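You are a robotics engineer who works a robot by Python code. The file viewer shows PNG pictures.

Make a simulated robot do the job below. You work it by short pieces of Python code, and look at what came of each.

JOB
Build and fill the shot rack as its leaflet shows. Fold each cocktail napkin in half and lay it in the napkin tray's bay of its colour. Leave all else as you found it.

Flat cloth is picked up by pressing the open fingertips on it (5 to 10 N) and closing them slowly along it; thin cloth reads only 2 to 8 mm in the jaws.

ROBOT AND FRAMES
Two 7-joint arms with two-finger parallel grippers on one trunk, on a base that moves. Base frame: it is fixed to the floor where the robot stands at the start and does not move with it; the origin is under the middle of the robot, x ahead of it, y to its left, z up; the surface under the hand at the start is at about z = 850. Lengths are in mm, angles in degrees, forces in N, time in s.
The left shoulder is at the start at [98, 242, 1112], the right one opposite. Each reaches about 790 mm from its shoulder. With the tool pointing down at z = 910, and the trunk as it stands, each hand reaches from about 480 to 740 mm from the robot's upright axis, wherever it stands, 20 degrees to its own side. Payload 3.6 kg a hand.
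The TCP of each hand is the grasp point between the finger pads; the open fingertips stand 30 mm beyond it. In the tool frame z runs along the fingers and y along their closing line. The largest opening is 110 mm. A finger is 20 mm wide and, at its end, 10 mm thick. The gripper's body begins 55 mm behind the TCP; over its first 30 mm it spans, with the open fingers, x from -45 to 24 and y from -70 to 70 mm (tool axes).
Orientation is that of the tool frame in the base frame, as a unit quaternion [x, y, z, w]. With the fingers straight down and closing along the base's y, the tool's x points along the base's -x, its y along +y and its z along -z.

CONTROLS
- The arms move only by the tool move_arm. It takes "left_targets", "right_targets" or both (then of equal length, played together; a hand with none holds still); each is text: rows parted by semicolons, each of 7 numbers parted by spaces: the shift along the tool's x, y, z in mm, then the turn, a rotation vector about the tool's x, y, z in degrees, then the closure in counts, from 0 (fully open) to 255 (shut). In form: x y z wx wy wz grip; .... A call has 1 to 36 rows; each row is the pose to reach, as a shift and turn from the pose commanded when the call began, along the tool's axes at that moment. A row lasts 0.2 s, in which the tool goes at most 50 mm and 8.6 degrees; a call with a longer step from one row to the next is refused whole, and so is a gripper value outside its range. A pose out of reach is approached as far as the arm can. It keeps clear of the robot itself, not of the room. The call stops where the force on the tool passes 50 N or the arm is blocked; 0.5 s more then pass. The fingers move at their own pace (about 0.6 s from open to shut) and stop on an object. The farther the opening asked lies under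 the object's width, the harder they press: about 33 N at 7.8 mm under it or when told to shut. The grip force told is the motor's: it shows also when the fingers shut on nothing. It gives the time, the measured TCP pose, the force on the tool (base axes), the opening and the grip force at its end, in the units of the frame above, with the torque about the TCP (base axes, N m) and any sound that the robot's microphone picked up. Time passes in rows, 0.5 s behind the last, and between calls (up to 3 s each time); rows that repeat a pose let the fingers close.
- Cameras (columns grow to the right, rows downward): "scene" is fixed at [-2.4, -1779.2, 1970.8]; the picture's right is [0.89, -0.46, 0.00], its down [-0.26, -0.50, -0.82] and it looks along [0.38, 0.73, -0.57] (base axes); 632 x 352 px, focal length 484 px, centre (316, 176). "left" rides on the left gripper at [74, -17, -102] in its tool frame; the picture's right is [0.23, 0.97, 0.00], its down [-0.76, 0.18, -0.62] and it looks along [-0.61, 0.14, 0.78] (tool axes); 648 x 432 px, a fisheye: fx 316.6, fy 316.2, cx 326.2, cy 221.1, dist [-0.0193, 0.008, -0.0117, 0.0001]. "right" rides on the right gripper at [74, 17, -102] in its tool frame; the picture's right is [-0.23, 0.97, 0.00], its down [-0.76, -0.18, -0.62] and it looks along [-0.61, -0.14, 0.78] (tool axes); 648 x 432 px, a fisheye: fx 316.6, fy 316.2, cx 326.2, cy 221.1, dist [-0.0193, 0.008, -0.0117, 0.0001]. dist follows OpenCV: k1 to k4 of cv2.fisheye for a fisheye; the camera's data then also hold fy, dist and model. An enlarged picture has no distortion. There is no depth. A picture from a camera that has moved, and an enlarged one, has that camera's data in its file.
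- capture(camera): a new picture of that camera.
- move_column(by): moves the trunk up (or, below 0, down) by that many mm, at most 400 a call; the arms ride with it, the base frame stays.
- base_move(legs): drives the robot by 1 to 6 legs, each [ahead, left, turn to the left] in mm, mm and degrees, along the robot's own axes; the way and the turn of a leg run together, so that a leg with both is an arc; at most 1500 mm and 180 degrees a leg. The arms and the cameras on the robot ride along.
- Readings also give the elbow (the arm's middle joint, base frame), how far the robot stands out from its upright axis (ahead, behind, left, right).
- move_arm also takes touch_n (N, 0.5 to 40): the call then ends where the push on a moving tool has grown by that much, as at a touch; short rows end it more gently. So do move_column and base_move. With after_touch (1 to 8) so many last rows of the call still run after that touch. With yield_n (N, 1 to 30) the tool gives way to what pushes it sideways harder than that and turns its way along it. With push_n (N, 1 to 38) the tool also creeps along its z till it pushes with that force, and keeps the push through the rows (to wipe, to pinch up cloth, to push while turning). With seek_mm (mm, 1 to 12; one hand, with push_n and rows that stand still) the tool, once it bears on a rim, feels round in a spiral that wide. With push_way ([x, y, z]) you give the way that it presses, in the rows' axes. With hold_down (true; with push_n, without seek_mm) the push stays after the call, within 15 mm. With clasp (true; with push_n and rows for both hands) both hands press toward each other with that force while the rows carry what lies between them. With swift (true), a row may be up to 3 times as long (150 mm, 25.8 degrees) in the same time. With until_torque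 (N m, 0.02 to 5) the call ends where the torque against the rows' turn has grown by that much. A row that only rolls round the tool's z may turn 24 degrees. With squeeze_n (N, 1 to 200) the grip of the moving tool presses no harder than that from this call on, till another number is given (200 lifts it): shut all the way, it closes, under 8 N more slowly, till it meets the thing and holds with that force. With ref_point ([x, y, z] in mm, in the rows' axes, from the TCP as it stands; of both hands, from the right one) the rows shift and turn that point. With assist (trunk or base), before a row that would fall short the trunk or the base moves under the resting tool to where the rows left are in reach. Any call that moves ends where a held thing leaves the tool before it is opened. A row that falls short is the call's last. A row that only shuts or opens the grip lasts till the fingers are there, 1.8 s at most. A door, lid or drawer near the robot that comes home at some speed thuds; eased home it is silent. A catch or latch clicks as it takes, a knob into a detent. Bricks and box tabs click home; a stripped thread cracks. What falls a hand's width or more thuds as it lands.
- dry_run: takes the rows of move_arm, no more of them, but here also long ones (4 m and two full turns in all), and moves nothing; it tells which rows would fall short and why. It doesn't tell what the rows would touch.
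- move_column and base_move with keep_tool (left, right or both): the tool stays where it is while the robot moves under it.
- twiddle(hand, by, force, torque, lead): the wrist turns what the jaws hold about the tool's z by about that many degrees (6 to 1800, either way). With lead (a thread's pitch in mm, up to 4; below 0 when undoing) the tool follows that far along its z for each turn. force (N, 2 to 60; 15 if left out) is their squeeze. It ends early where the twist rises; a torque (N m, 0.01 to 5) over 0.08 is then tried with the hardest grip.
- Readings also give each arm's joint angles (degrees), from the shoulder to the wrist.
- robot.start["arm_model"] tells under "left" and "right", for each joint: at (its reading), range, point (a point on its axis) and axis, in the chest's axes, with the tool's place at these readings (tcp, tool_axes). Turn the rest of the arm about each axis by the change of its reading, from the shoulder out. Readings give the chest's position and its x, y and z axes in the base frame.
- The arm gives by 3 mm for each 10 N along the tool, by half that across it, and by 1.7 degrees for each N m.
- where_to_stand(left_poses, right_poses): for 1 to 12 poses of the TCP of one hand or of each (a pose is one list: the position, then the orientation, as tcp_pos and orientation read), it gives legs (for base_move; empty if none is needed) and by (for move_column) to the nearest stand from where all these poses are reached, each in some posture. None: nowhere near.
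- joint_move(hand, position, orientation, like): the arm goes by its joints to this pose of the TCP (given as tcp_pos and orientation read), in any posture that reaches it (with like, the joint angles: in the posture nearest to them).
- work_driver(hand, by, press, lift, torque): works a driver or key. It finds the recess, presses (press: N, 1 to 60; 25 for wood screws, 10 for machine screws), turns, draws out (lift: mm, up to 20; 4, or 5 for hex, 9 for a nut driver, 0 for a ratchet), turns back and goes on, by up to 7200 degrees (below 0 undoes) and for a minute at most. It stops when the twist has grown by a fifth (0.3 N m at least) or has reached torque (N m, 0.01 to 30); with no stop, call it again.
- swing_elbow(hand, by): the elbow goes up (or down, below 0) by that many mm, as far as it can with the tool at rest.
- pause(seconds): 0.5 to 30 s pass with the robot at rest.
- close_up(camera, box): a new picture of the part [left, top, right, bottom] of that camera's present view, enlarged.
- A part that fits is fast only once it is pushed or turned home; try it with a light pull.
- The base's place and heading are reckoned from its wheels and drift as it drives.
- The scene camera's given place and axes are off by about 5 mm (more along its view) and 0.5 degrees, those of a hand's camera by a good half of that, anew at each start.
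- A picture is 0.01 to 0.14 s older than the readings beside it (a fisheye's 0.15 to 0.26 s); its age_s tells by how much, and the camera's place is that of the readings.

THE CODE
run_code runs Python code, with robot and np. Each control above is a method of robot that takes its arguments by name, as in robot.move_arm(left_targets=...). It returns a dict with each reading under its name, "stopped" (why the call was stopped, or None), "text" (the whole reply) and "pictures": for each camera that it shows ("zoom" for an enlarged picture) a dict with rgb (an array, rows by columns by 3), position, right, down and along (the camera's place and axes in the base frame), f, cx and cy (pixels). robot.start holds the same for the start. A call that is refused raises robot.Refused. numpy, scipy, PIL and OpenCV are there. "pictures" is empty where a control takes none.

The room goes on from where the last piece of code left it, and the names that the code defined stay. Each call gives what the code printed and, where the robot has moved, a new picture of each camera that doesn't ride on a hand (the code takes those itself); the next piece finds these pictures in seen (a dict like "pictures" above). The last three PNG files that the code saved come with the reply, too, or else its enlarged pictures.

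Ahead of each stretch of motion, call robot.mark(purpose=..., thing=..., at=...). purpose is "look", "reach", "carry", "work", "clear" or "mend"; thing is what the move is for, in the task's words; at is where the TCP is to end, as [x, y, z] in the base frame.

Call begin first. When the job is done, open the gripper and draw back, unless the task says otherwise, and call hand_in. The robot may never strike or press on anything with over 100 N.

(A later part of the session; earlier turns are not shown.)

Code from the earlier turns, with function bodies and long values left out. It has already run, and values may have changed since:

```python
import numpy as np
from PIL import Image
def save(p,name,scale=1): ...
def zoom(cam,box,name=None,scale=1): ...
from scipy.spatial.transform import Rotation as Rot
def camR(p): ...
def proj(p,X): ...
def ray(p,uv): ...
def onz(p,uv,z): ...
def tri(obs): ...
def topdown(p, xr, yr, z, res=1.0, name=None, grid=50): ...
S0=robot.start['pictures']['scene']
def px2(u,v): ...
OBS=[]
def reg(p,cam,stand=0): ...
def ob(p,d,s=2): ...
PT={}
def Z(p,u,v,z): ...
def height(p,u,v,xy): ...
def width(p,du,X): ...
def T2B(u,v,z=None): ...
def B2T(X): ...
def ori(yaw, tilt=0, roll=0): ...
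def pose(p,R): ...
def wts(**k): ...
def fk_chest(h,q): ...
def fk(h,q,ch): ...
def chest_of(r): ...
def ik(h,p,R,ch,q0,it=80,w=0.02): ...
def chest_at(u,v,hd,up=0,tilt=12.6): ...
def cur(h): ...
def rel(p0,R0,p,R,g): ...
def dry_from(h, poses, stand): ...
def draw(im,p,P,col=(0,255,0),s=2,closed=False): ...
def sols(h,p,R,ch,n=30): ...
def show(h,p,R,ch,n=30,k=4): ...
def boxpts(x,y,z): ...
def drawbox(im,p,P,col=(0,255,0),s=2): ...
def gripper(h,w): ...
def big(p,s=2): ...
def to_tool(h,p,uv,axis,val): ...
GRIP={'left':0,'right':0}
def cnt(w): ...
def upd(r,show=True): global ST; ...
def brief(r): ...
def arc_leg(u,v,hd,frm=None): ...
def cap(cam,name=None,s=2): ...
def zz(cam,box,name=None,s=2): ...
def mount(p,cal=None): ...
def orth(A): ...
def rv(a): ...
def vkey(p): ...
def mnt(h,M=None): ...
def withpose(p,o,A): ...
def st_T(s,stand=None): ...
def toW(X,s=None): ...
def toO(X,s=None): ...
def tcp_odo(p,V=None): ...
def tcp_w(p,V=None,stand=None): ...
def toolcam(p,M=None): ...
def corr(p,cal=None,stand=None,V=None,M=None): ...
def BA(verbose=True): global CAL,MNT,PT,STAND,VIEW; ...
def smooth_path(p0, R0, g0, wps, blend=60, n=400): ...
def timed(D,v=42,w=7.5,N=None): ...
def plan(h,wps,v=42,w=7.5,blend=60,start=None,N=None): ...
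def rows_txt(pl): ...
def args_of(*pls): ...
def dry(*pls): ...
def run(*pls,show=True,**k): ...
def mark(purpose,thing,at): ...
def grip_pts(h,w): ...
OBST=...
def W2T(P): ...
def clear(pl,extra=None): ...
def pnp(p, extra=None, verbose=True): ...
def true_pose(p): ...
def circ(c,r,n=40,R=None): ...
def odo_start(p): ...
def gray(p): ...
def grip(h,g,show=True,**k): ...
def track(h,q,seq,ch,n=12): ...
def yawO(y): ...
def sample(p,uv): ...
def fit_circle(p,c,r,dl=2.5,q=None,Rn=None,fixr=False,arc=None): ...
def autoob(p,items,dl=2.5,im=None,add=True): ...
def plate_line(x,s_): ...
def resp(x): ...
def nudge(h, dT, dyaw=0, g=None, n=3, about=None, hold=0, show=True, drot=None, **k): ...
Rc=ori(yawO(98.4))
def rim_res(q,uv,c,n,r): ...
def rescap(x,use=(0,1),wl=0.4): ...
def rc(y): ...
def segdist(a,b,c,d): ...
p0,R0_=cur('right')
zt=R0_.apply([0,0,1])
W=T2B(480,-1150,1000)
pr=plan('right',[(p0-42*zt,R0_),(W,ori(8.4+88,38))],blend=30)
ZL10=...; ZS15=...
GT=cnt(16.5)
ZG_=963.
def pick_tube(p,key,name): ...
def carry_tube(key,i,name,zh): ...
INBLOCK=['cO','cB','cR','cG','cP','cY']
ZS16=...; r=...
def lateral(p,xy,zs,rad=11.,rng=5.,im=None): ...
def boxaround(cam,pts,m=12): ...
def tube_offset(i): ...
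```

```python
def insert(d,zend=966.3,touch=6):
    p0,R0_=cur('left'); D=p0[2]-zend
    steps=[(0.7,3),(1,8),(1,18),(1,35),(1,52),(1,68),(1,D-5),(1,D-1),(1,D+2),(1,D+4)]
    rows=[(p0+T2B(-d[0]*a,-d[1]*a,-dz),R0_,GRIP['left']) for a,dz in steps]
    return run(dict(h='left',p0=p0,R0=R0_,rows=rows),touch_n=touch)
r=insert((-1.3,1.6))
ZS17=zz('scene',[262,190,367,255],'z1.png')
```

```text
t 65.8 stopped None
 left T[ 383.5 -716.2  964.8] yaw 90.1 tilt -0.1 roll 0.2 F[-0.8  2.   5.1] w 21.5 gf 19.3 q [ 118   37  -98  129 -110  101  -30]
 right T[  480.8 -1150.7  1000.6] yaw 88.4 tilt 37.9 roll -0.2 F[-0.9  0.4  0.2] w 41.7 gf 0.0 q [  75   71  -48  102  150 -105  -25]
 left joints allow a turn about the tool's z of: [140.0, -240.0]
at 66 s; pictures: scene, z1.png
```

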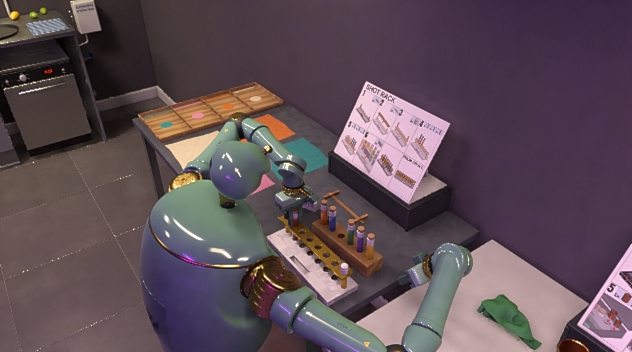

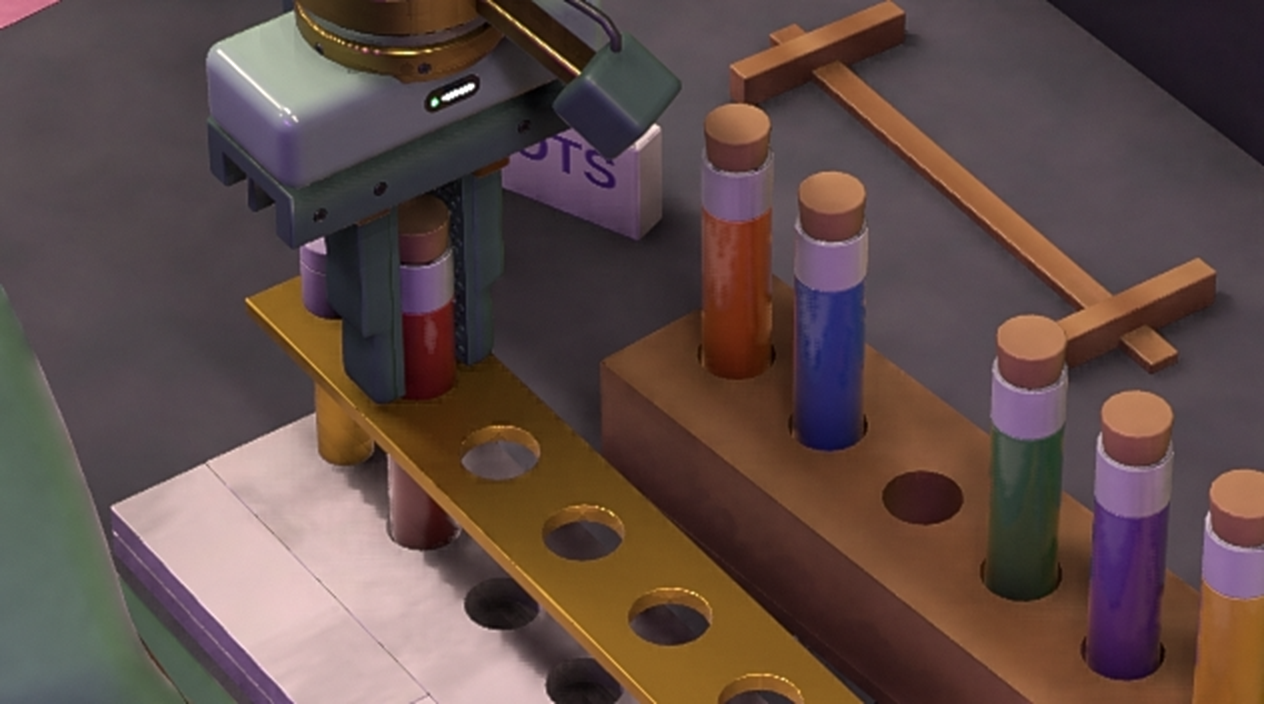

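```python
CMD={'left':(T2B(383.4,-716.4,963.4),Rc),'right':None}
_cur=cur
def cmd(h): return CMD[h] if CMD[h] is not None else _cur(h)
def timed(D,v=42,w=7.5,N=None):
    ds=[max(np.linalg.norm(D[i+1][0]-D[i][0])/v,np.degrees((D[i][1].inv()*D[i+1][1]).magnitude())/w,1e-9) for i in range(len(D)-1)]
    C=np.r_[0,np.cumsum(ds)]; T=C[-1]
    if N is None: N=int(np.ceil(T+2.2)) if T>0.15 else 1
    k=np.arange(N)+0.5; vel=np.minimum(1,np.minimum((k+0.3)/1.6,((N-k)/2.4)**1.45)); c=np.cumsum(vel)/vel.sum()*T
    idx=np.interp(c,C,np.arange(len(D))); out=[]
    for f in idx:
        i=min(int(f),len(D)-2); t=f-i; a,b=D[i],D[i+1]
        out.append((a[0]*(1-t)+b[0]*t,a[1]*Rot.from_rotvec(t*(a[1].inv()*b[1]).as_rotvec()),a[2]*(1-t)+b[2]*t))
    return out
_plan=plan
def plan(h,wps,start=None,**k): return _plan(h,wps,start=cmd(h) if start is None else start,**k)
def run(*pls,show=True,**k):
    r=robot.move_arm(**args_of(*pls),**k); upd(r,show)
    for p in pls:
        h=p['h']; GRIP[h]=int(round(p['rows'][-1][2]))
        if r['stopped'] is None and 'short' not in r['text'] and not any(x in k for x in ('push_n','yield_n')): CMD[h]=p['rows'][-1][:2]
        else: CMD[h]=None
    return r
def to_tube(key,name):
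    mark('clear',LAST,cmd('left')[0]+[0,0,70]); grip('left',cnt(40),show=False)
    p0,R0_=cmd('left'); H=toO(np.r_[PT[key][:2],1032])
    pl=plan('left',[(np.r_[p0[:2],1046],Rc),(H+[0,0,6],Rc),(H,Rc)],blend=26,v=36)
    P=np.array([x[0] for x in pl['D']]); out=np.linalg.norm(P[:,:2]-p0[:2],axis=1)>4; print('fingertips leave at',P[out,2].min()-30)
    if P[out,2].min()-30>996 and dry(pl):
        mark('reach',name,np.r_[H[:2],ZG_]); r=run(pl)
        z=zz('left',[280,20,400,250]); im=big(z)
        o=fit_circle(z,PT[key],10.2,4); draw(im,z,circ(o[0],o[1])); print(key,'off',W2T(o[0]-PT[key]),o[1:])
        Image.fromarray(im).resize((648,648)).save('z1.png'); return z,o
INBLOCK.remove('cR'); LAST='red tube'
z,o=to_tube('cO','orange tube')
ZS18=zz('scene',[262,190,367,255],'z2.png')
```

```text
fingertips leave at 1001.9999999999998
dry (8 rows): every row is in reach
t 69.5 stopped None
 left T[ 486.9 -733.6 1031.7] yaw 90.1 tilt 0.1 roll 0.1 F[0.5 0.3 0.1] w 40.6 gf 0.1 q [ 125   28  -98  101 -105  108  -53]
 right T[  480.9 -1149.9  1001.2] yaw 88.4 tilt 37.9 roll -0.2 F[ 0.7 -0.1  0.7] w 41.7 gf 0.0 q [  75   71  -48  102  150 -105  -25]
 left joints allow a turn about the tool's z of: [120.0, -250.0]
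cO off [ 0.4 -0.3  0. ] (np.float64(10.053610191948545), np.float64(0.9722222222222222))
at 70 s; pictures: scene, z1.png, z2.png
```

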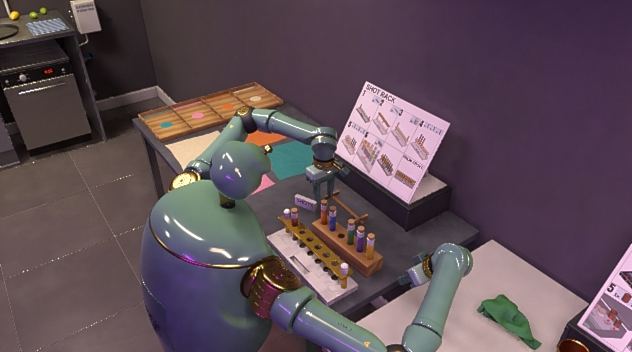

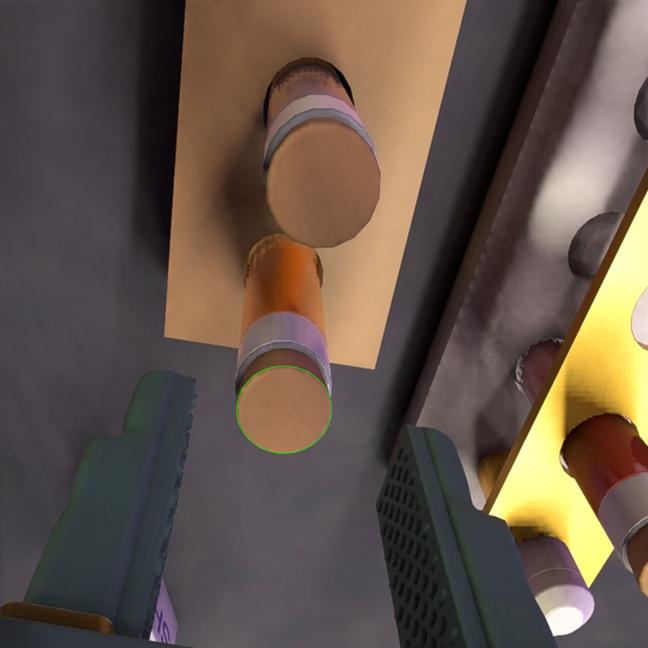

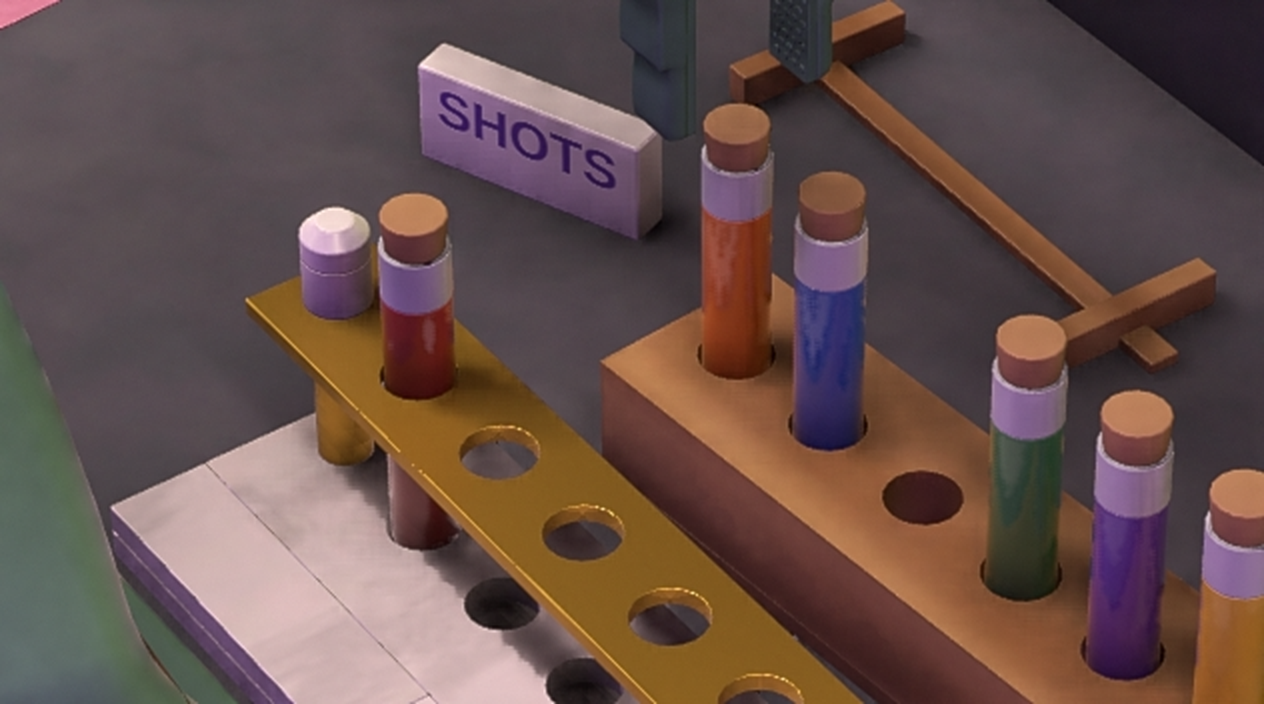

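```python
print('red top',height(ZS18,413,214,PT['q1']))
def pick_tube(key,name):
    G=toO(np.r_[PT[key][:2],ZG_])
    pl=plan('left',[(G,Rc)],v=30); pl['rows']+=[(G,Rc,GT)]
    return run(pl,show=False)
def carry_tube(key,i,name,zh=1047):
    p0,R0_=cmd('left'); s=W2T(PT[key]); d=W2T(PT['q%d'%i]); zc=zh+9
    W=lambda u,v,z: toO(T2B(u,v,z))
    wps=[(np.r_[p0[:2],p0[2]+80],Rc)]
    if abs(d[1]-s[1])>30: wps+=[(W(452,s[1]+0.2*(d[1]-s[1]),zc),Rc),(W(420,d[1]-0.12*(d[1]-s[1]),zc),Rc)]
    else: wps+=[(W(450,s[1],zc),Rc)]
    wps+=[(W(d[0],d[1],zh+4),Rc),(W(d[0],d[1],zh),Rc)]
    pl=plan('left',wps,v=32,blend=24)
    others=[W2T(PT[k]) for k in INBLOCK if k!=key]+[W2T(PT['q%d'%j]) for j in range(1,i)]+[W2T(PT['tipL']),W2T(PT['tipR'])]
    P=np.array([W2T(toW(x[0])) for x in pl['D']]); zb=P[:,2]-(ZG_-855)
    dmin=min(np.hypot(P[:,0]-o[0],P[:,1]-o[1]).min() for o in others)-22
    out=np.hypot(P[:,0]-s[0],P[:,1]-s[1])>0.8; ov=P[:,0]<381+24+11
    print('room to tubes %.0f, leaves block at z %.0f, over plate z %.0f'%(dmin,zb[out].min(),zb[ov].min()))
    if dmin>8 and zb[out].min()>902 and zb[ov].min()>933 and dry(pl):
        mark('carry',name,W(d[0],d[1],ZG_+2)); return run(pl)
r=pick_tube('cO','orange tube'); print(r['left_grip_width'],r['left_force'],r['stopped'])
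if 18<r['left_grip_width']<24 and r['stopped'] is None:
    r=carry_tube('cO',2,'orange tube'); d=tube_offset(2); print('cmd',B2T(CMD['left'][0]))
```

```text
red top (np.float64(990.9587690549727), np.float64(0.6835447520382758))
21.3 [-0.3, -0.2, 1.2] None
room to tubes 19, leaves block at z 923, over plate z 939
dry (9 rows): every row is in reach
t 73.7 stopped None
 left T[ 380.3 -758.6 1047.1] yaw 90.0 tilt 0.2 roll -0.0 F[-0.4 -0.5  0.1] w 21.3 gf 19.5 q [ 126   28  -90  120 -101  108  -33]
 right T[  480.9 -1149.8  1001.1] yaw 88.4 tilt 37.9 roll -0.2 F[-0.8 -0.5  0.5] w 41.7 gf 0.0 q [  75   71  -48  102  150 -105  -25]
 left joints allow a turn about the tool's z of: [140.0, -230.0]
view [ 0.81  0.97 -0.37 -0.02 -0.01  0.03] [('q3', 0.3), ('q2', 0.5)]
tube offset [-0.7 -0.1] radii 11.199999999999998 10.999999999999998 tcp offset [ -0.8   1.1 119.3]
cmd [ 382.1 -758.8 1047. ]
at 74 s; pictures: scene, z1.png
```

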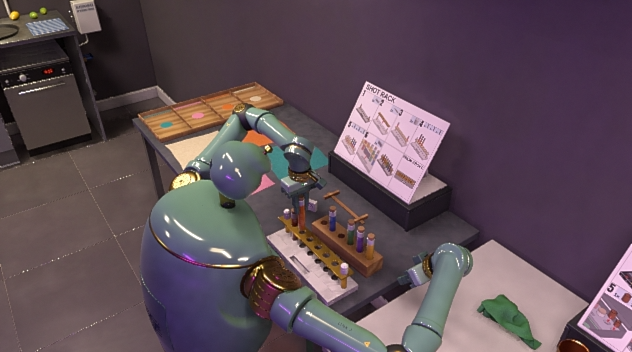

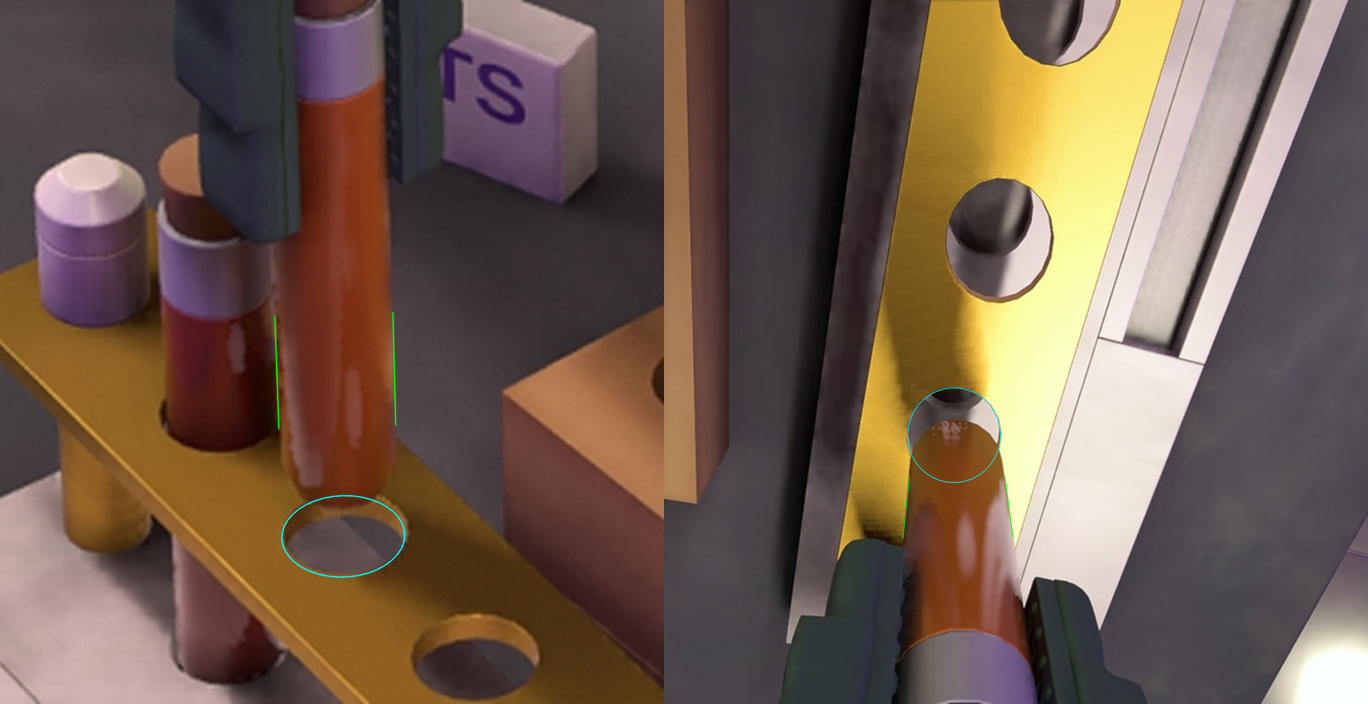

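```python
def insert(d,zend=965.3,touch=6):
    p0,R0_=cmd('left'); D=p0[2]-zend
    steps=[(0.8,4),(1,14),(1,32),(1,50),(1,66),(1,D-5),(1,D-1),(1,D+1),(1,D+2.2)]
    rows=[(p0+T2B(-d[0]*a,-d[1]*a,-dz),R0_,GRIP['left']) for a,dz in steps]
    r=run(dict(h='left',p0=p0,R0=R0_,rows=rows),touch_n=touch)
    if CMD['left'] is None: CMD['left']=(np.r_[rows[-1][0][:2],r['left_tcp_pos'][2]-0.3*r['left_force'][2]],R0_)
    return r,abs(r['left_tcp_pos'][2]-zend)<2.5
r,ok=insert((-0.5,0.2))
if ok:
    INBLOCK.remove('cO'); LAST='orange tube'
    z,o=to_tube('cY','yellow tube'); ZS18=zz('scene',[262,190,382,290],'z2.png')
```

```text
t 78.2 stopped stopped in row 9 (left hand): the force on the tool changed by as much as was asked; the commanded pose now lies on the row's line, as far along as the tool got
 left T[ 381.6 -758.9  964.1] yaw 90.1 tilt 0.1 roll 0.1 F[-1.2  0.2  2.6] w 21.3 gf 19.9 q [ 117   28  -96  124 -110  100  -26]
 right T[  480.7 -1149.9  1001.1] yaw 88.4 tilt 37.9 roll -0.2 F[ 0.1  0.2 -0.3] w 41.7 gf 0.0 q [  75   71  -48  102  150 -105  -25]
 left joints allow a turn about the tool's z of: [150.0, -230.0] | stopped in row 9 (left hand): the force on the tool changed by as much as was asked; the commanded pose now lies on the row's line, as far along as the tool got
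fingertips leave at 1001.9999999999998
dry (11 rows): every row is in reach
t 81.5 stopped None
 left T[ 502.  -954.5 1033.3] yaw 90.0 tilt 0.2 roll 0.3 F[ 0.2 -0.4  0.8] w 40.1 gf 0.0 q [ 123  -14  -99   57 -101  110  -56]
 right T[  481.  -1149.9  1001.1] yaw 88.4 tilt 37.9 roll -0.2 F[ 0.  -0.3  0.1] w 41.7 gf 0.1 q [  75   71  -48  102  150 -105  -25]
 left joints allow a turn about the tool's z of: [110.0, -230.0]
cY off [ 1.2 -3.1  0. ] (np.float64(9.984875061527617), np.float64(0.9027777777777778))
at 82 s; pictures: scene, z1.png, z2.png
```

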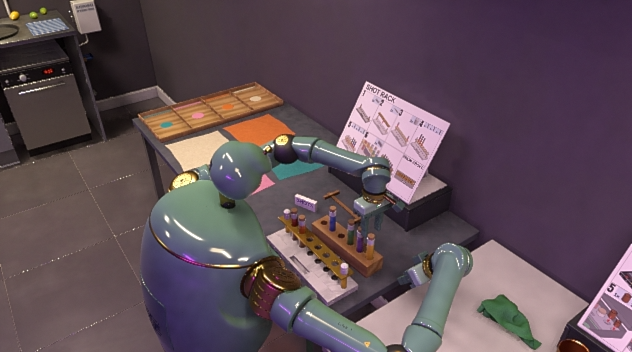

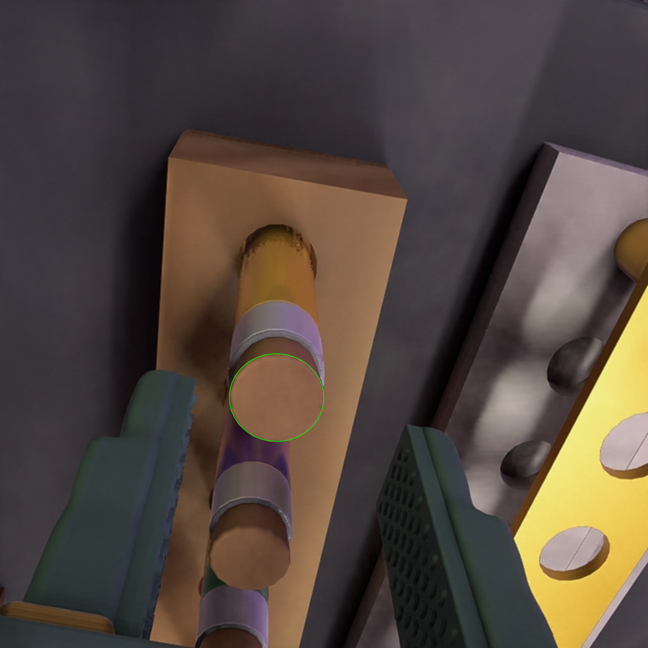

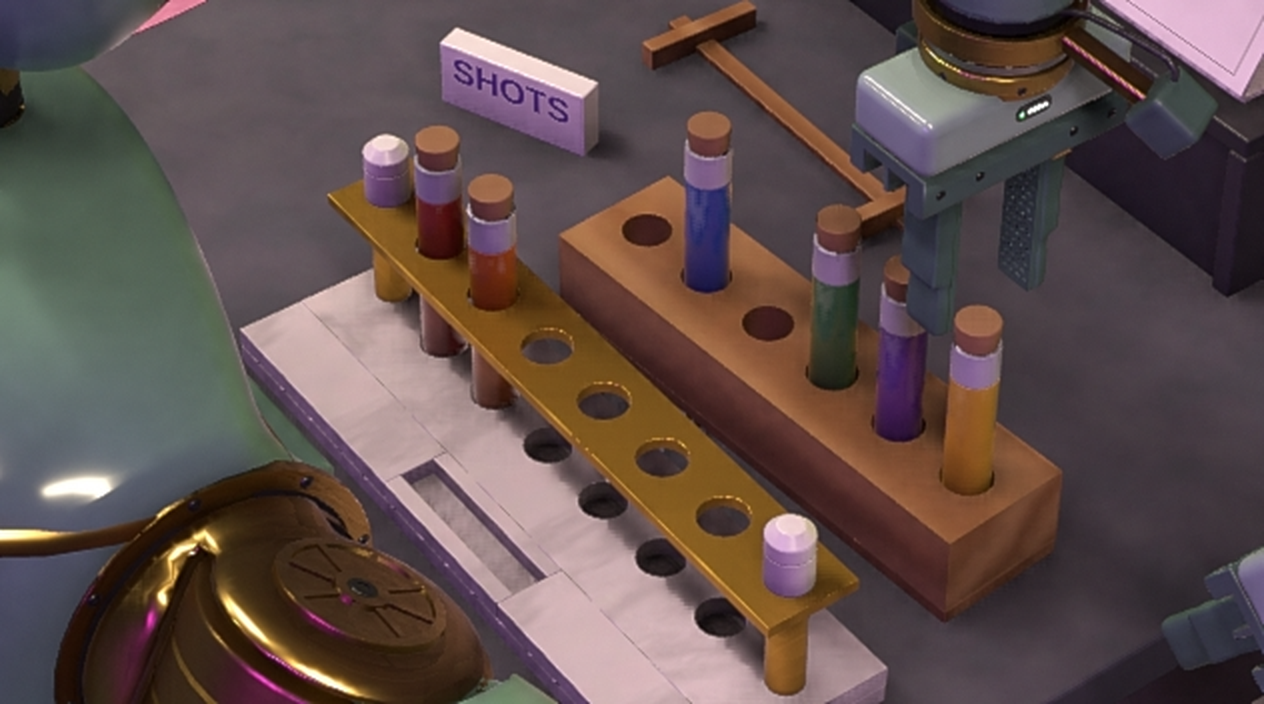

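```python
for zz_ in (ZS15,ZS18): print(W2T(fit_circle(zz_,PT['cY'],10.2,2)[0]-PT['cY']))
r=pick_tube('cY','yellow tube'); print(r['left_grip_width'],r['left_force'],r['stopped'],B2T(r['left_tcp_pos']),B2T(CMD['left'][0]))
if 18<r['left_grip_width']<24 and r['stopped'] is None:
    r=carry_tube('cY',3,'yellow tube'); d=tube_offset(3); print('cmd',B2T(CMD['left'][0]))
```

```text
[0.3 0.6 0. ]
[0.  0.4 0. ]
21.4 [-0.3, -0.6, -0.3] None [ 502.6 -953.5  966.9] [ 504.3 -953.5  963. ]
room to tubes 14, leaves block at z 919, over plate z 939
dry (12 rows): every row is in reach
t 86.4 stopped None
 left T[ 382.  -801.1 1048.5] yaw 90.0 tilt 0.1 roll 0.1 F[-0.9 -0.4  0.1] w 21.4 gf 20.0 q [ 126   20  -89  114 -101  108  -30]
 right T[  481. -1150.  1001.] yaw 88.4 tilt 37.8 roll -0.3 F[ 0.5 -0.2  0. ] w 41.7 gf 0.0 q [  74   71  -48  101  150 -105  -25]
 left joints allow a turn about the tool's z of: [140.0, -230.0]
view [ 0.14  1.02  0.59  0.01 -0.07  0.01] [('q4', 0.5), ('q3', 0.6)]
tube offset [0.5 1.1] radii 10.799999999999999 10.799999999999999 tcp offset [  0.1   2.6 121.7]
cmd [ 382.2 -802.7 1047. ]
at 86 s; pictures: scene, z1.png
```

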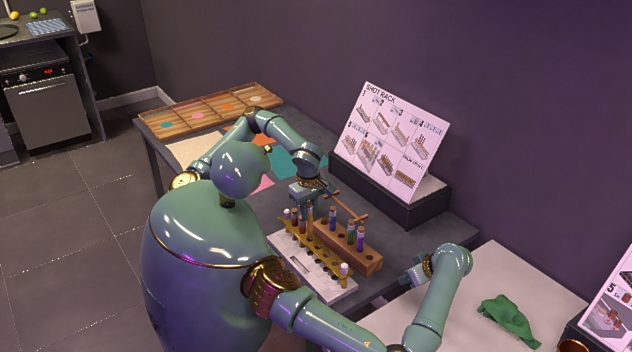

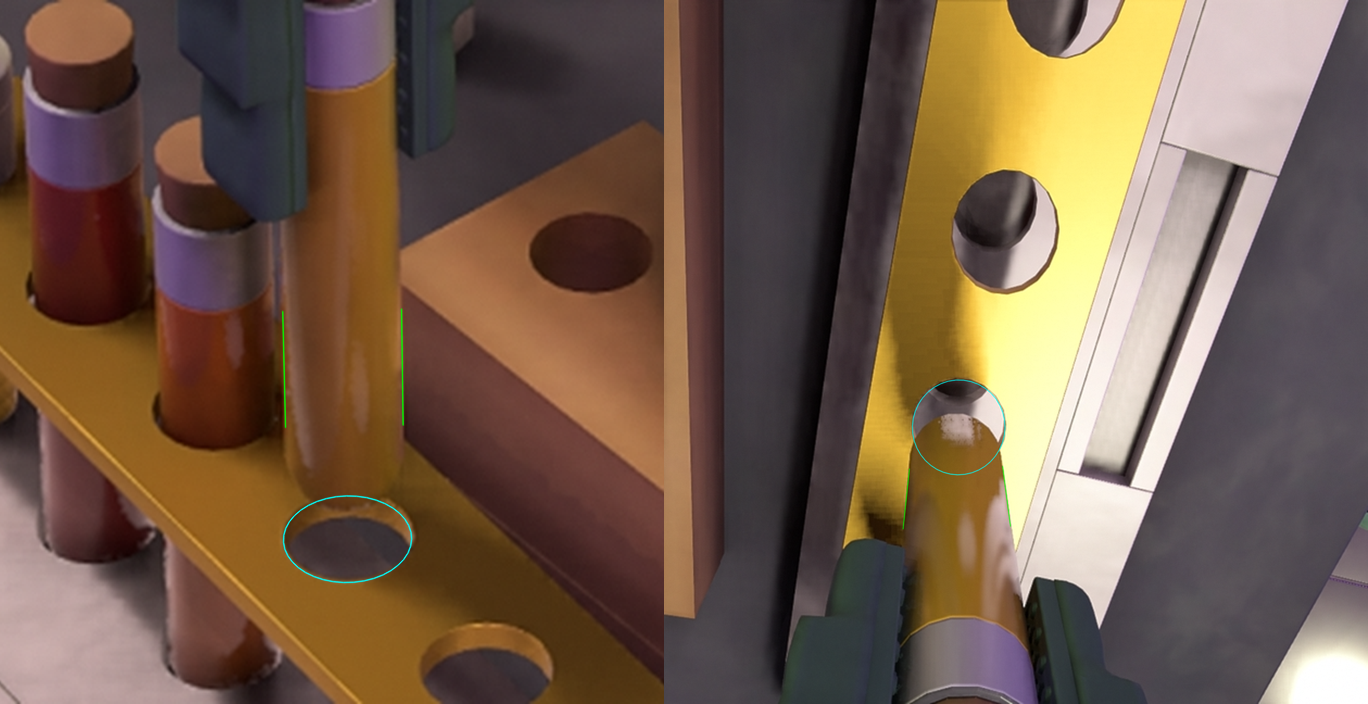

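```python
r,ok=insert((0.2,0.5),zend=966.5)
print(ok)
if r['left_tcp_pos'][2]<971.5:
    INBLOCK.remove('cY'); LAST='yellow tube'
    z,o=to_tube('cG','green tube'); ZS18=zz('scene',[262,190,382,290],'z2.png')
    print(W2T(fit_circle(ZS18,PT['cG'],10.2,2)[0]-PT['cG']))
```

```text
t 90.9 stopped stopped in row 9 (left hand): the force on the tool changed by as much as was asked; the commanded pose now lies on the row's line, as far along as the tool got
 left T[ 381.8 -801.7  968.3] yaw 90.0 tilt 0.1 roll -0.1 F[-0.2  0.3 -0.3] w 21.4 gf 19.3 q [ 117   19  -95  119 -109  100  -23]
 right T[  480.8 -1149.9  1001.1] yaw 88.4 tilt 37.9 roll -0.2 F[-0.3  0.2  0. ] w 41.7 gf 0.0 q [  74   71  -48  101  150 -105  -25]
 left joints allow a turn about the tool's z of: [150.0, -230.0] | stopped in row 9 (left hand): the force on the tool changed by as much as was asked; the commanded pose now lies on the row's line, as far along as the tool got
True
fingertips leave at 1001.9999999999998
dry (8 rows): every row is in reach
t 93.5 stopped None
 left T[ 497.5 -865.4 1032.1] yaw 90.0 tilt 0.2 roll 0.1 F[0.3 0.6 0.8] w 40.3 gf 0.1 q [ 124    4  -98   80 -102  107  -50]
 right T[  480.9 -1149.9  1001.1] yaw 88.4 tilt 37.9 roll -0.2 F[-0.2  0.5  0.7] w 41.7 gf 0.0 q [  74   71  -48  101  150 -105  -25]
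 left joints allow a turn about the tool's z of: [120.0, -250.0]
cG off [ 0.9 -3.2  0. ] (np.float64(11.569939295186046), np.float64(0.47222222222222215))
[-0.1  0.5  0. ]
at 94 s; pictures: scene, z1.png, z2.png
```

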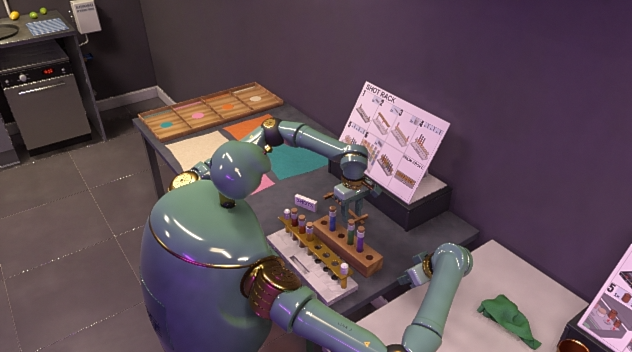

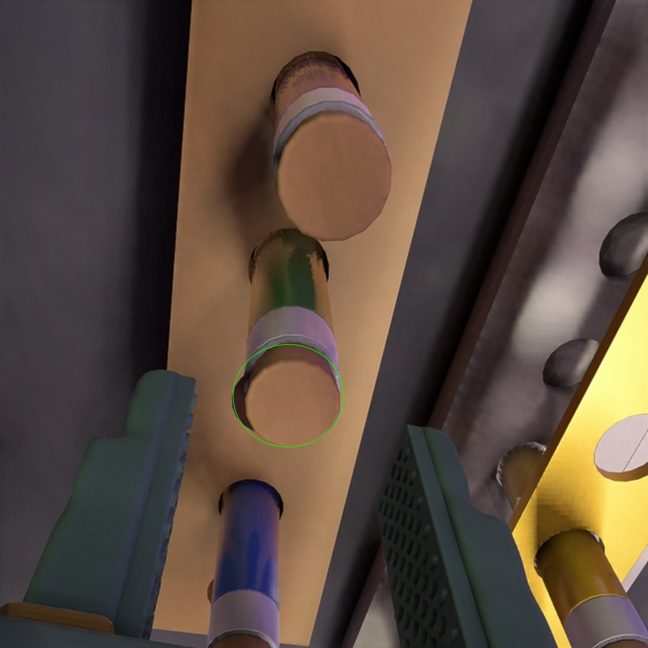

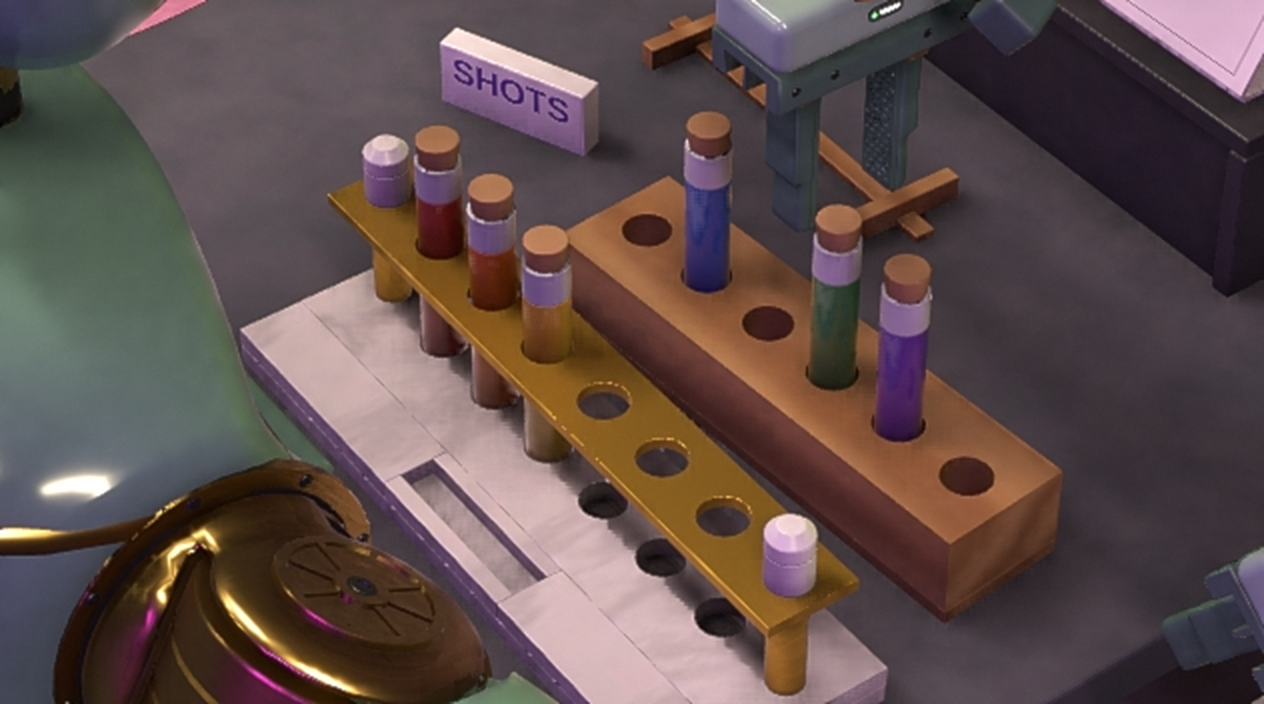

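```python
r=pick_tube('cG','green tube'); print(r['left_grip_width'],r['left_force'],r['stopped'],B2T(r['left_tcp_pos']),B2T(CMD['left'][0])); zg=r['left_tcp_pos'][2]
if 18<r['left_grip_width']<24 and r['stopped'] is None:
    r=carry_tube('cG',4,'green tube'); d=tube_offset(4); print('cmd',B2T(CMD['left'][0]))
```

```text
21.1 [0.3, -0.4, -0.7] None [ 498.1 -865.5  961.1] [ 498.  -865.7  963. ]
room to tubes 22, leaves block at z 919, over plate z 939
dry (9 rows): every row is in reach
t 97.9 stopped None
 left T[ 381.  -846.2 1045.6] yaw 90.0 tilt 0.2 roll -0.0 F[ 0.3 -0.5 -0.7] w 21.1 gf 19.7 q [ 125   12  -89  108 -102  107  -28]
 right T[  481.  -1150.   1000.9] yaw 88.4 tilt 37.8 roll -0.3 F[ 0.1  0.7 -0.4] w 41.7 gf 0.1 q [  74   71  -48  101  150 -105  -25]
 left joints allow a turn about the tool's z of: [140.0, -230.0]
view [ 0.91  0.18 -0.28  0.06  0.09  0.03] [('q5', 0.4), ('q4', 0.6)]
tube offset [-0.7 -1.1] radii 11.199999999999998 11.099999999999998 tcp offset [ -0.2   0.6 117.9]
cmd [ 382.1 -846.8 1047. ]
at 98 s; pictures: scene, z1.png
```

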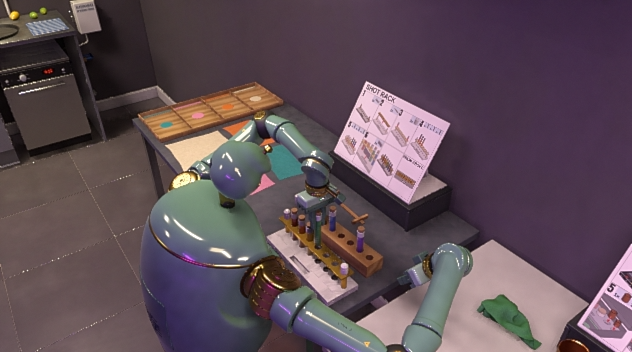

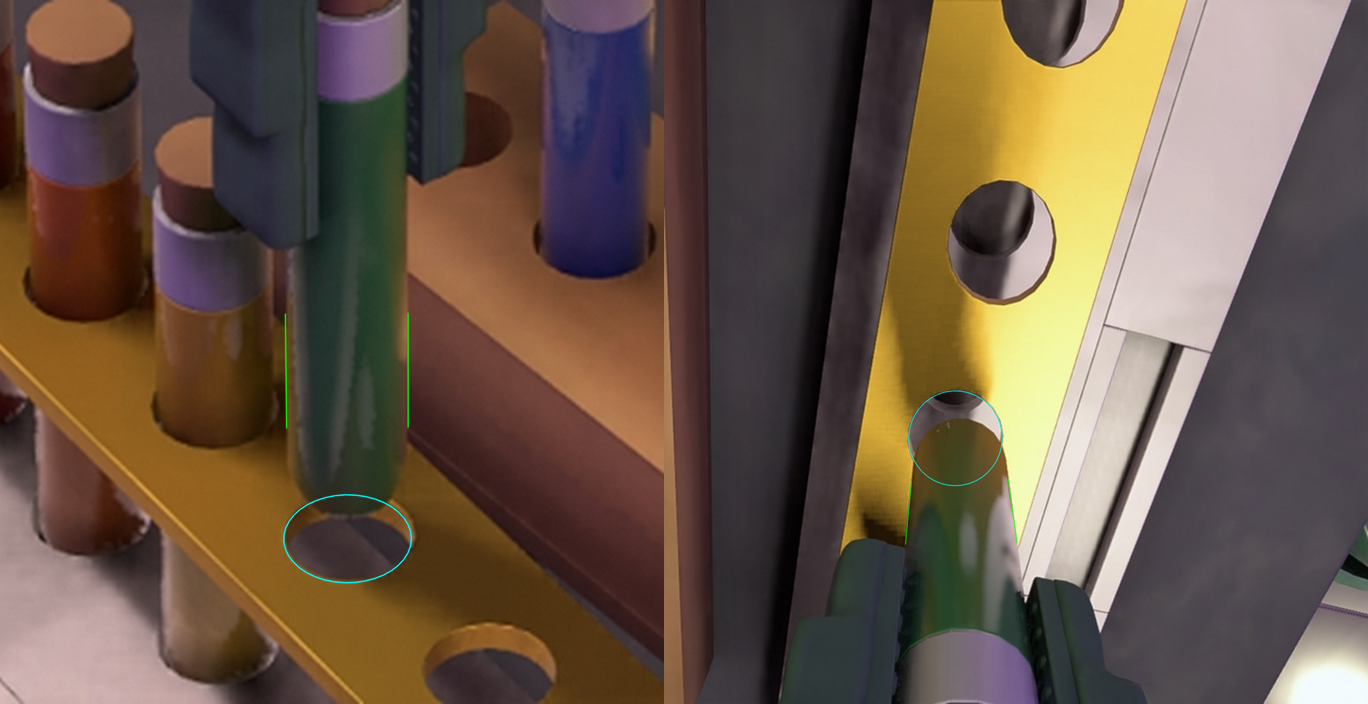

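```python
r,ok=insert((-0.7,-0.6),zend=964.3)
print(ok,zg)
if r['left_tcp_pos'][2]<zg+5:
    INBLOCK.remove('cG'); LAST='green tube'
    z,o=to_tube('cB','blue tube'); ZS18=zz('scene',[262,190,382,290],'z2.png')
    print(W2T(fit_circle(ZS18,PT['cB'],10.2,2)[0]-PT['cB']))
```

```text
t 102.3 stopped stopped in row 9 (left hand): the force on the tool changed by as much as was asked; the commanded pose now lies on the row's line, as far along as the tool got
 left T[ 381.5 -844.8  964. ] yaw 90.0 tilt -0.0 roll -0.3 F[ 0.9 -0.8  1.7] w 21.1 gf 19.4 q [ 116   11  -95  113 -109   99  -20]
 right T[  480.8 -1150.   1001.1] yaw 88.4 tilt 37.9 roll -0.2 F[ 0.3  0.5 -1.2] w 41.7 gf 0.1 q [  74   71  -48  101  150 -105  -25]
 left joints allow a turn about the tool's z of: [150.0, -220.0] | stopped in row 9 (left hand): the force on the tool changed by as much as was asked; the commanded pose now lies on the row's line, as far along as the tool got
True 961.1
fingertips leave at 1001.9999999999998
dry (8 rows): every row is in reach
t 104.9 stopped None
 left T[ 491.8 -777.  1034.5] yaw 89.9 tilt -0.1 roll -0.2 F[ 0.3 -0.1 -0.4] w 40.1 gf 0.1 q [ 125   20  -98   96 -103  106  -51]
 right T[  481. -1150.  1001.] yaw 88.4 tilt 37.8 roll -0.3 F[0.1 0.6 0.9] w 41.7 gf 0.2 q [  74   71  -48  101  150 -105  -25]
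 left joints allow a turn about the tool's z of: [120.0, -250.0]
cB off [ 0.3 -0.9  0. ] (np.float64(10.15230796649732), np.float64(0.9305555555555556))
[0.3 0.9 0. ]
at 105 s; pictures: scene, z1.png, z2.png
```

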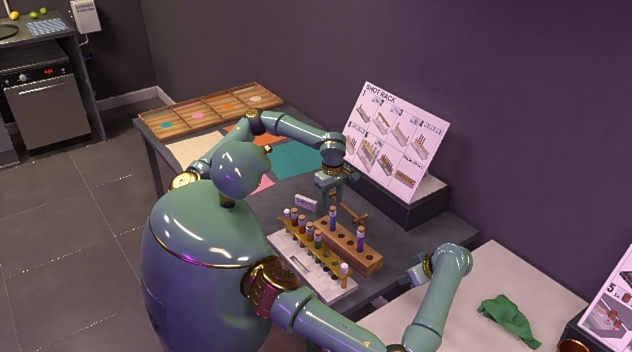

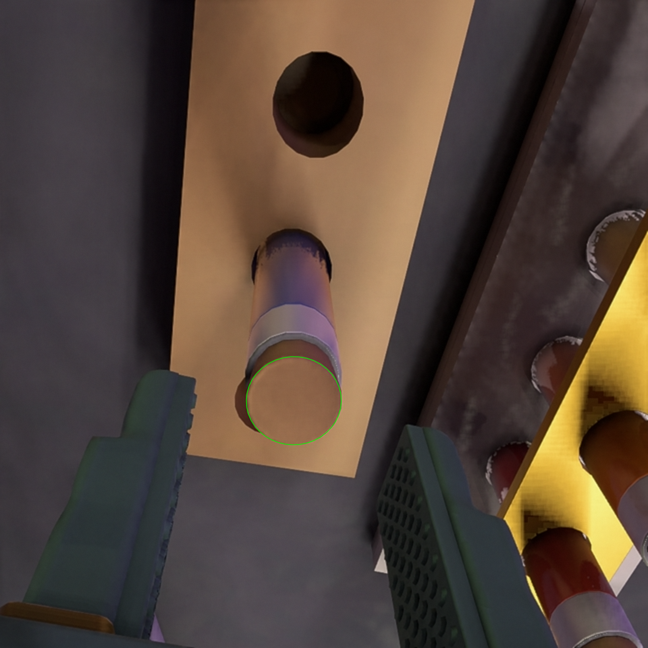

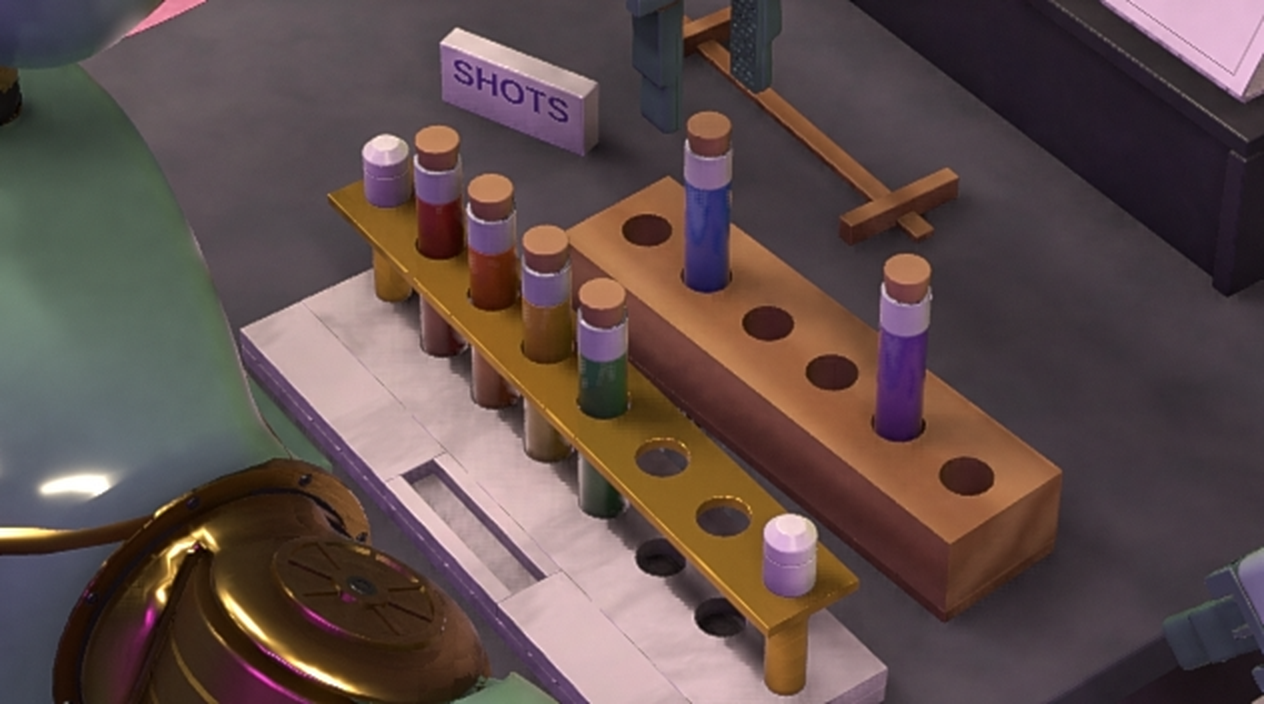

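```python
r=pick_tube('cB','blue tube'); print(r['left_grip_width'],r['left_force'],r['stopped'],B2T(r['left_tcp_pos']),B2T(CMD['left'][0])); zg=r['left_tcp_pos'][2]
if 18<r['left_grip_width']<24 and r['stopped'] is None:
    r=carry_tube('cB',5,'blue tube'); d=tube_offset(5); print('cmd',B2T(CMD['left'][0]))
```

```text
21.3 [0.0, 0.1, 0.6] None [ 491.2 -775.9  962.8] [ 491.6 -778.   963. ]
room to tubes 20, leaves block at z 920, over plate z 939
dry (10 rows): every row is in reach
t 109.3 stopped None
 left T[ 379.8 -890.9 1045.9] yaw 90.0 tilt 0.1 roll -0.1 F[ 0.3 -0.9 -0.4] w 21.3 gf 19.7 q [ 126    3  -90  100 -100  106  -27]
 right T[  481.  -1149.9  1001. ] yaw 88.4 tilt 37.9 roll -0.2 F[ 0.4 -1.  -0.3] w 41.7 gf 0.1 q [  74   71  -48  101  150 -105  -25]
 left joints allow a turn about the tool's z of: [140.0, -230.0]
view [ 0.53 -0.4   1.43  0.02 -0.07 -0.05] [('q6', 0.6), ('q5', 0.3)]
tube offset [-1.7 -1.5] radii 10.799999999999999 11.299999999999997 tcp offset [ -1.9  -0.5 119.9]
cmd [ 382.2 -890.9 1047. ]
at 109 s; pictures: scene, z1.png
```

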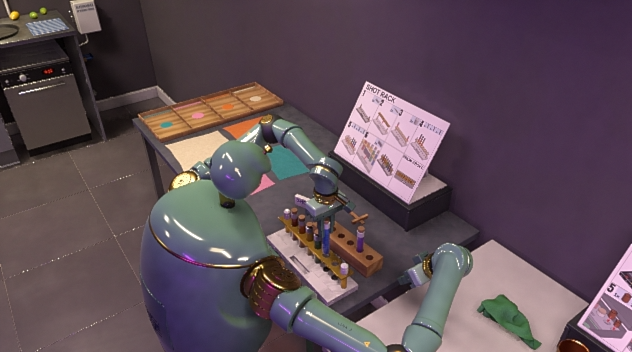

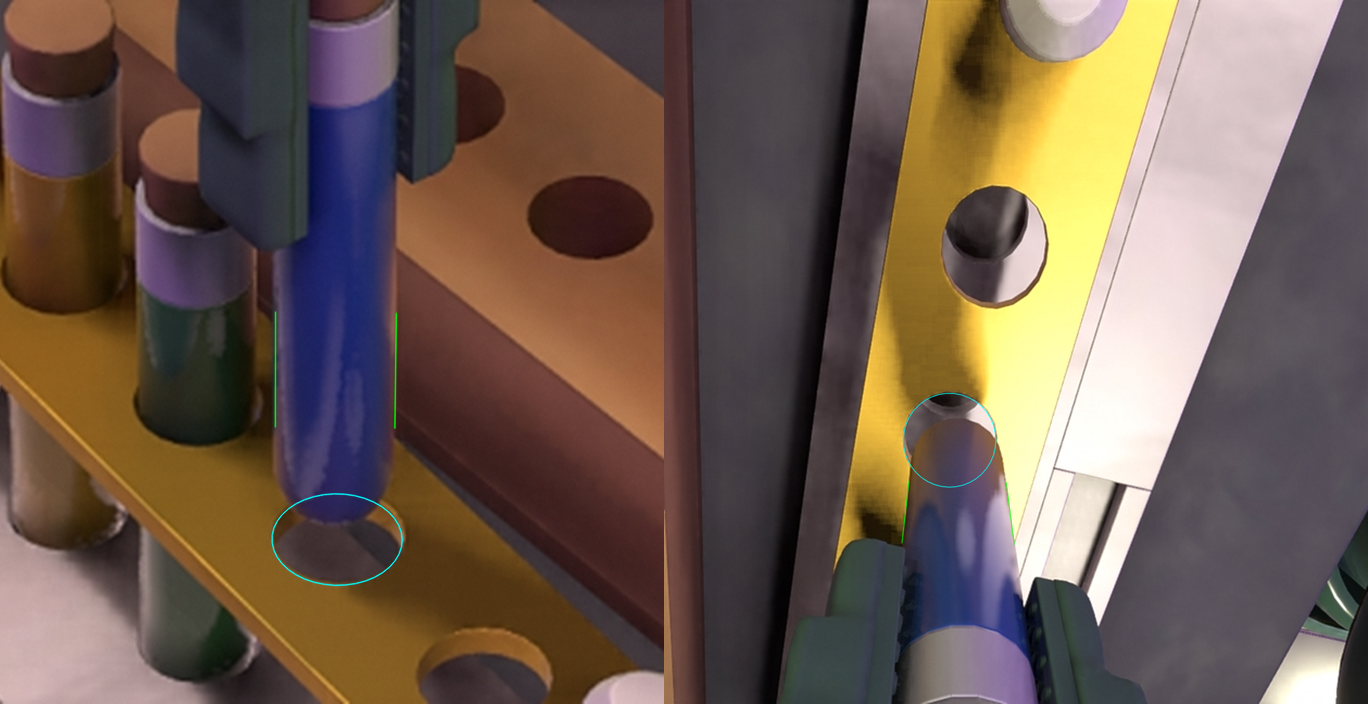

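```python
r,ok=insert((-1.3,-0.3),zend=964.6)
print(ok,zg)
if r['left_tcp_pos'][2]<zg+5:
    INBLOCK.remove('cB'); LAST='blue tube'
    z,o=to_tube('cP','purple tube'); ZS18=zz('scene',[262,190,382,290],'z2.png')
    print(W2T(fit_circle(ZS18,PT['cP'],10.2,2)[0]-PT['cP']))
```

```text
t 113.2 stopped None
 left T[ 381.8 -889.8  966.3] yaw 90.0 tilt -0.0 roll -0.2 F[-0.3  1.1  4.2] w 21.3 gf 19.8 q [ 116    3  -95  105 -108   99  -20]
 right T[  480.7 -1150.1  1001.2] yaw 88.4 tilt 37.9 roll -0.2 F[ 0.4  0.  -0.4] w 41.7 gf 0.1 q [  74   71  -48  101  150 -104  -26]
 left joints allow a turn about the tool's z of: [150.0, -220.0]
True 962.8
fingertips leave at 1001.9999999999998
dry (8 rows): every row is in reach
t 116.7 stopped None
 left T[ 500.7 -908.7 1031.4] yaw 90.0 tilt 0.2 roll -0.0 F[-0.7  0.5  0.6] w 40.3 gf 0.1 q [ 123   -4  -98   70 -101  107  -52]
 right T[  481.  -1150.   1001.1] yaw 88.4 tilt 37.9 roll -0.2 F[-0.8 -0.8  0.4] w 41.7 gf 0.0 q [  74   71  -48  101  150 -104  -26]
 left joints allow a turn about the tool's z of: [120.0, -230.0]
cP off [ 1.5 -3.3  0. ] (np.float64(11.517614506973132), np.float64(0.4722222222222222))
[0.2 0.6 0. ]
at 117 s; pictures: scene, z1.png, z2.png
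```

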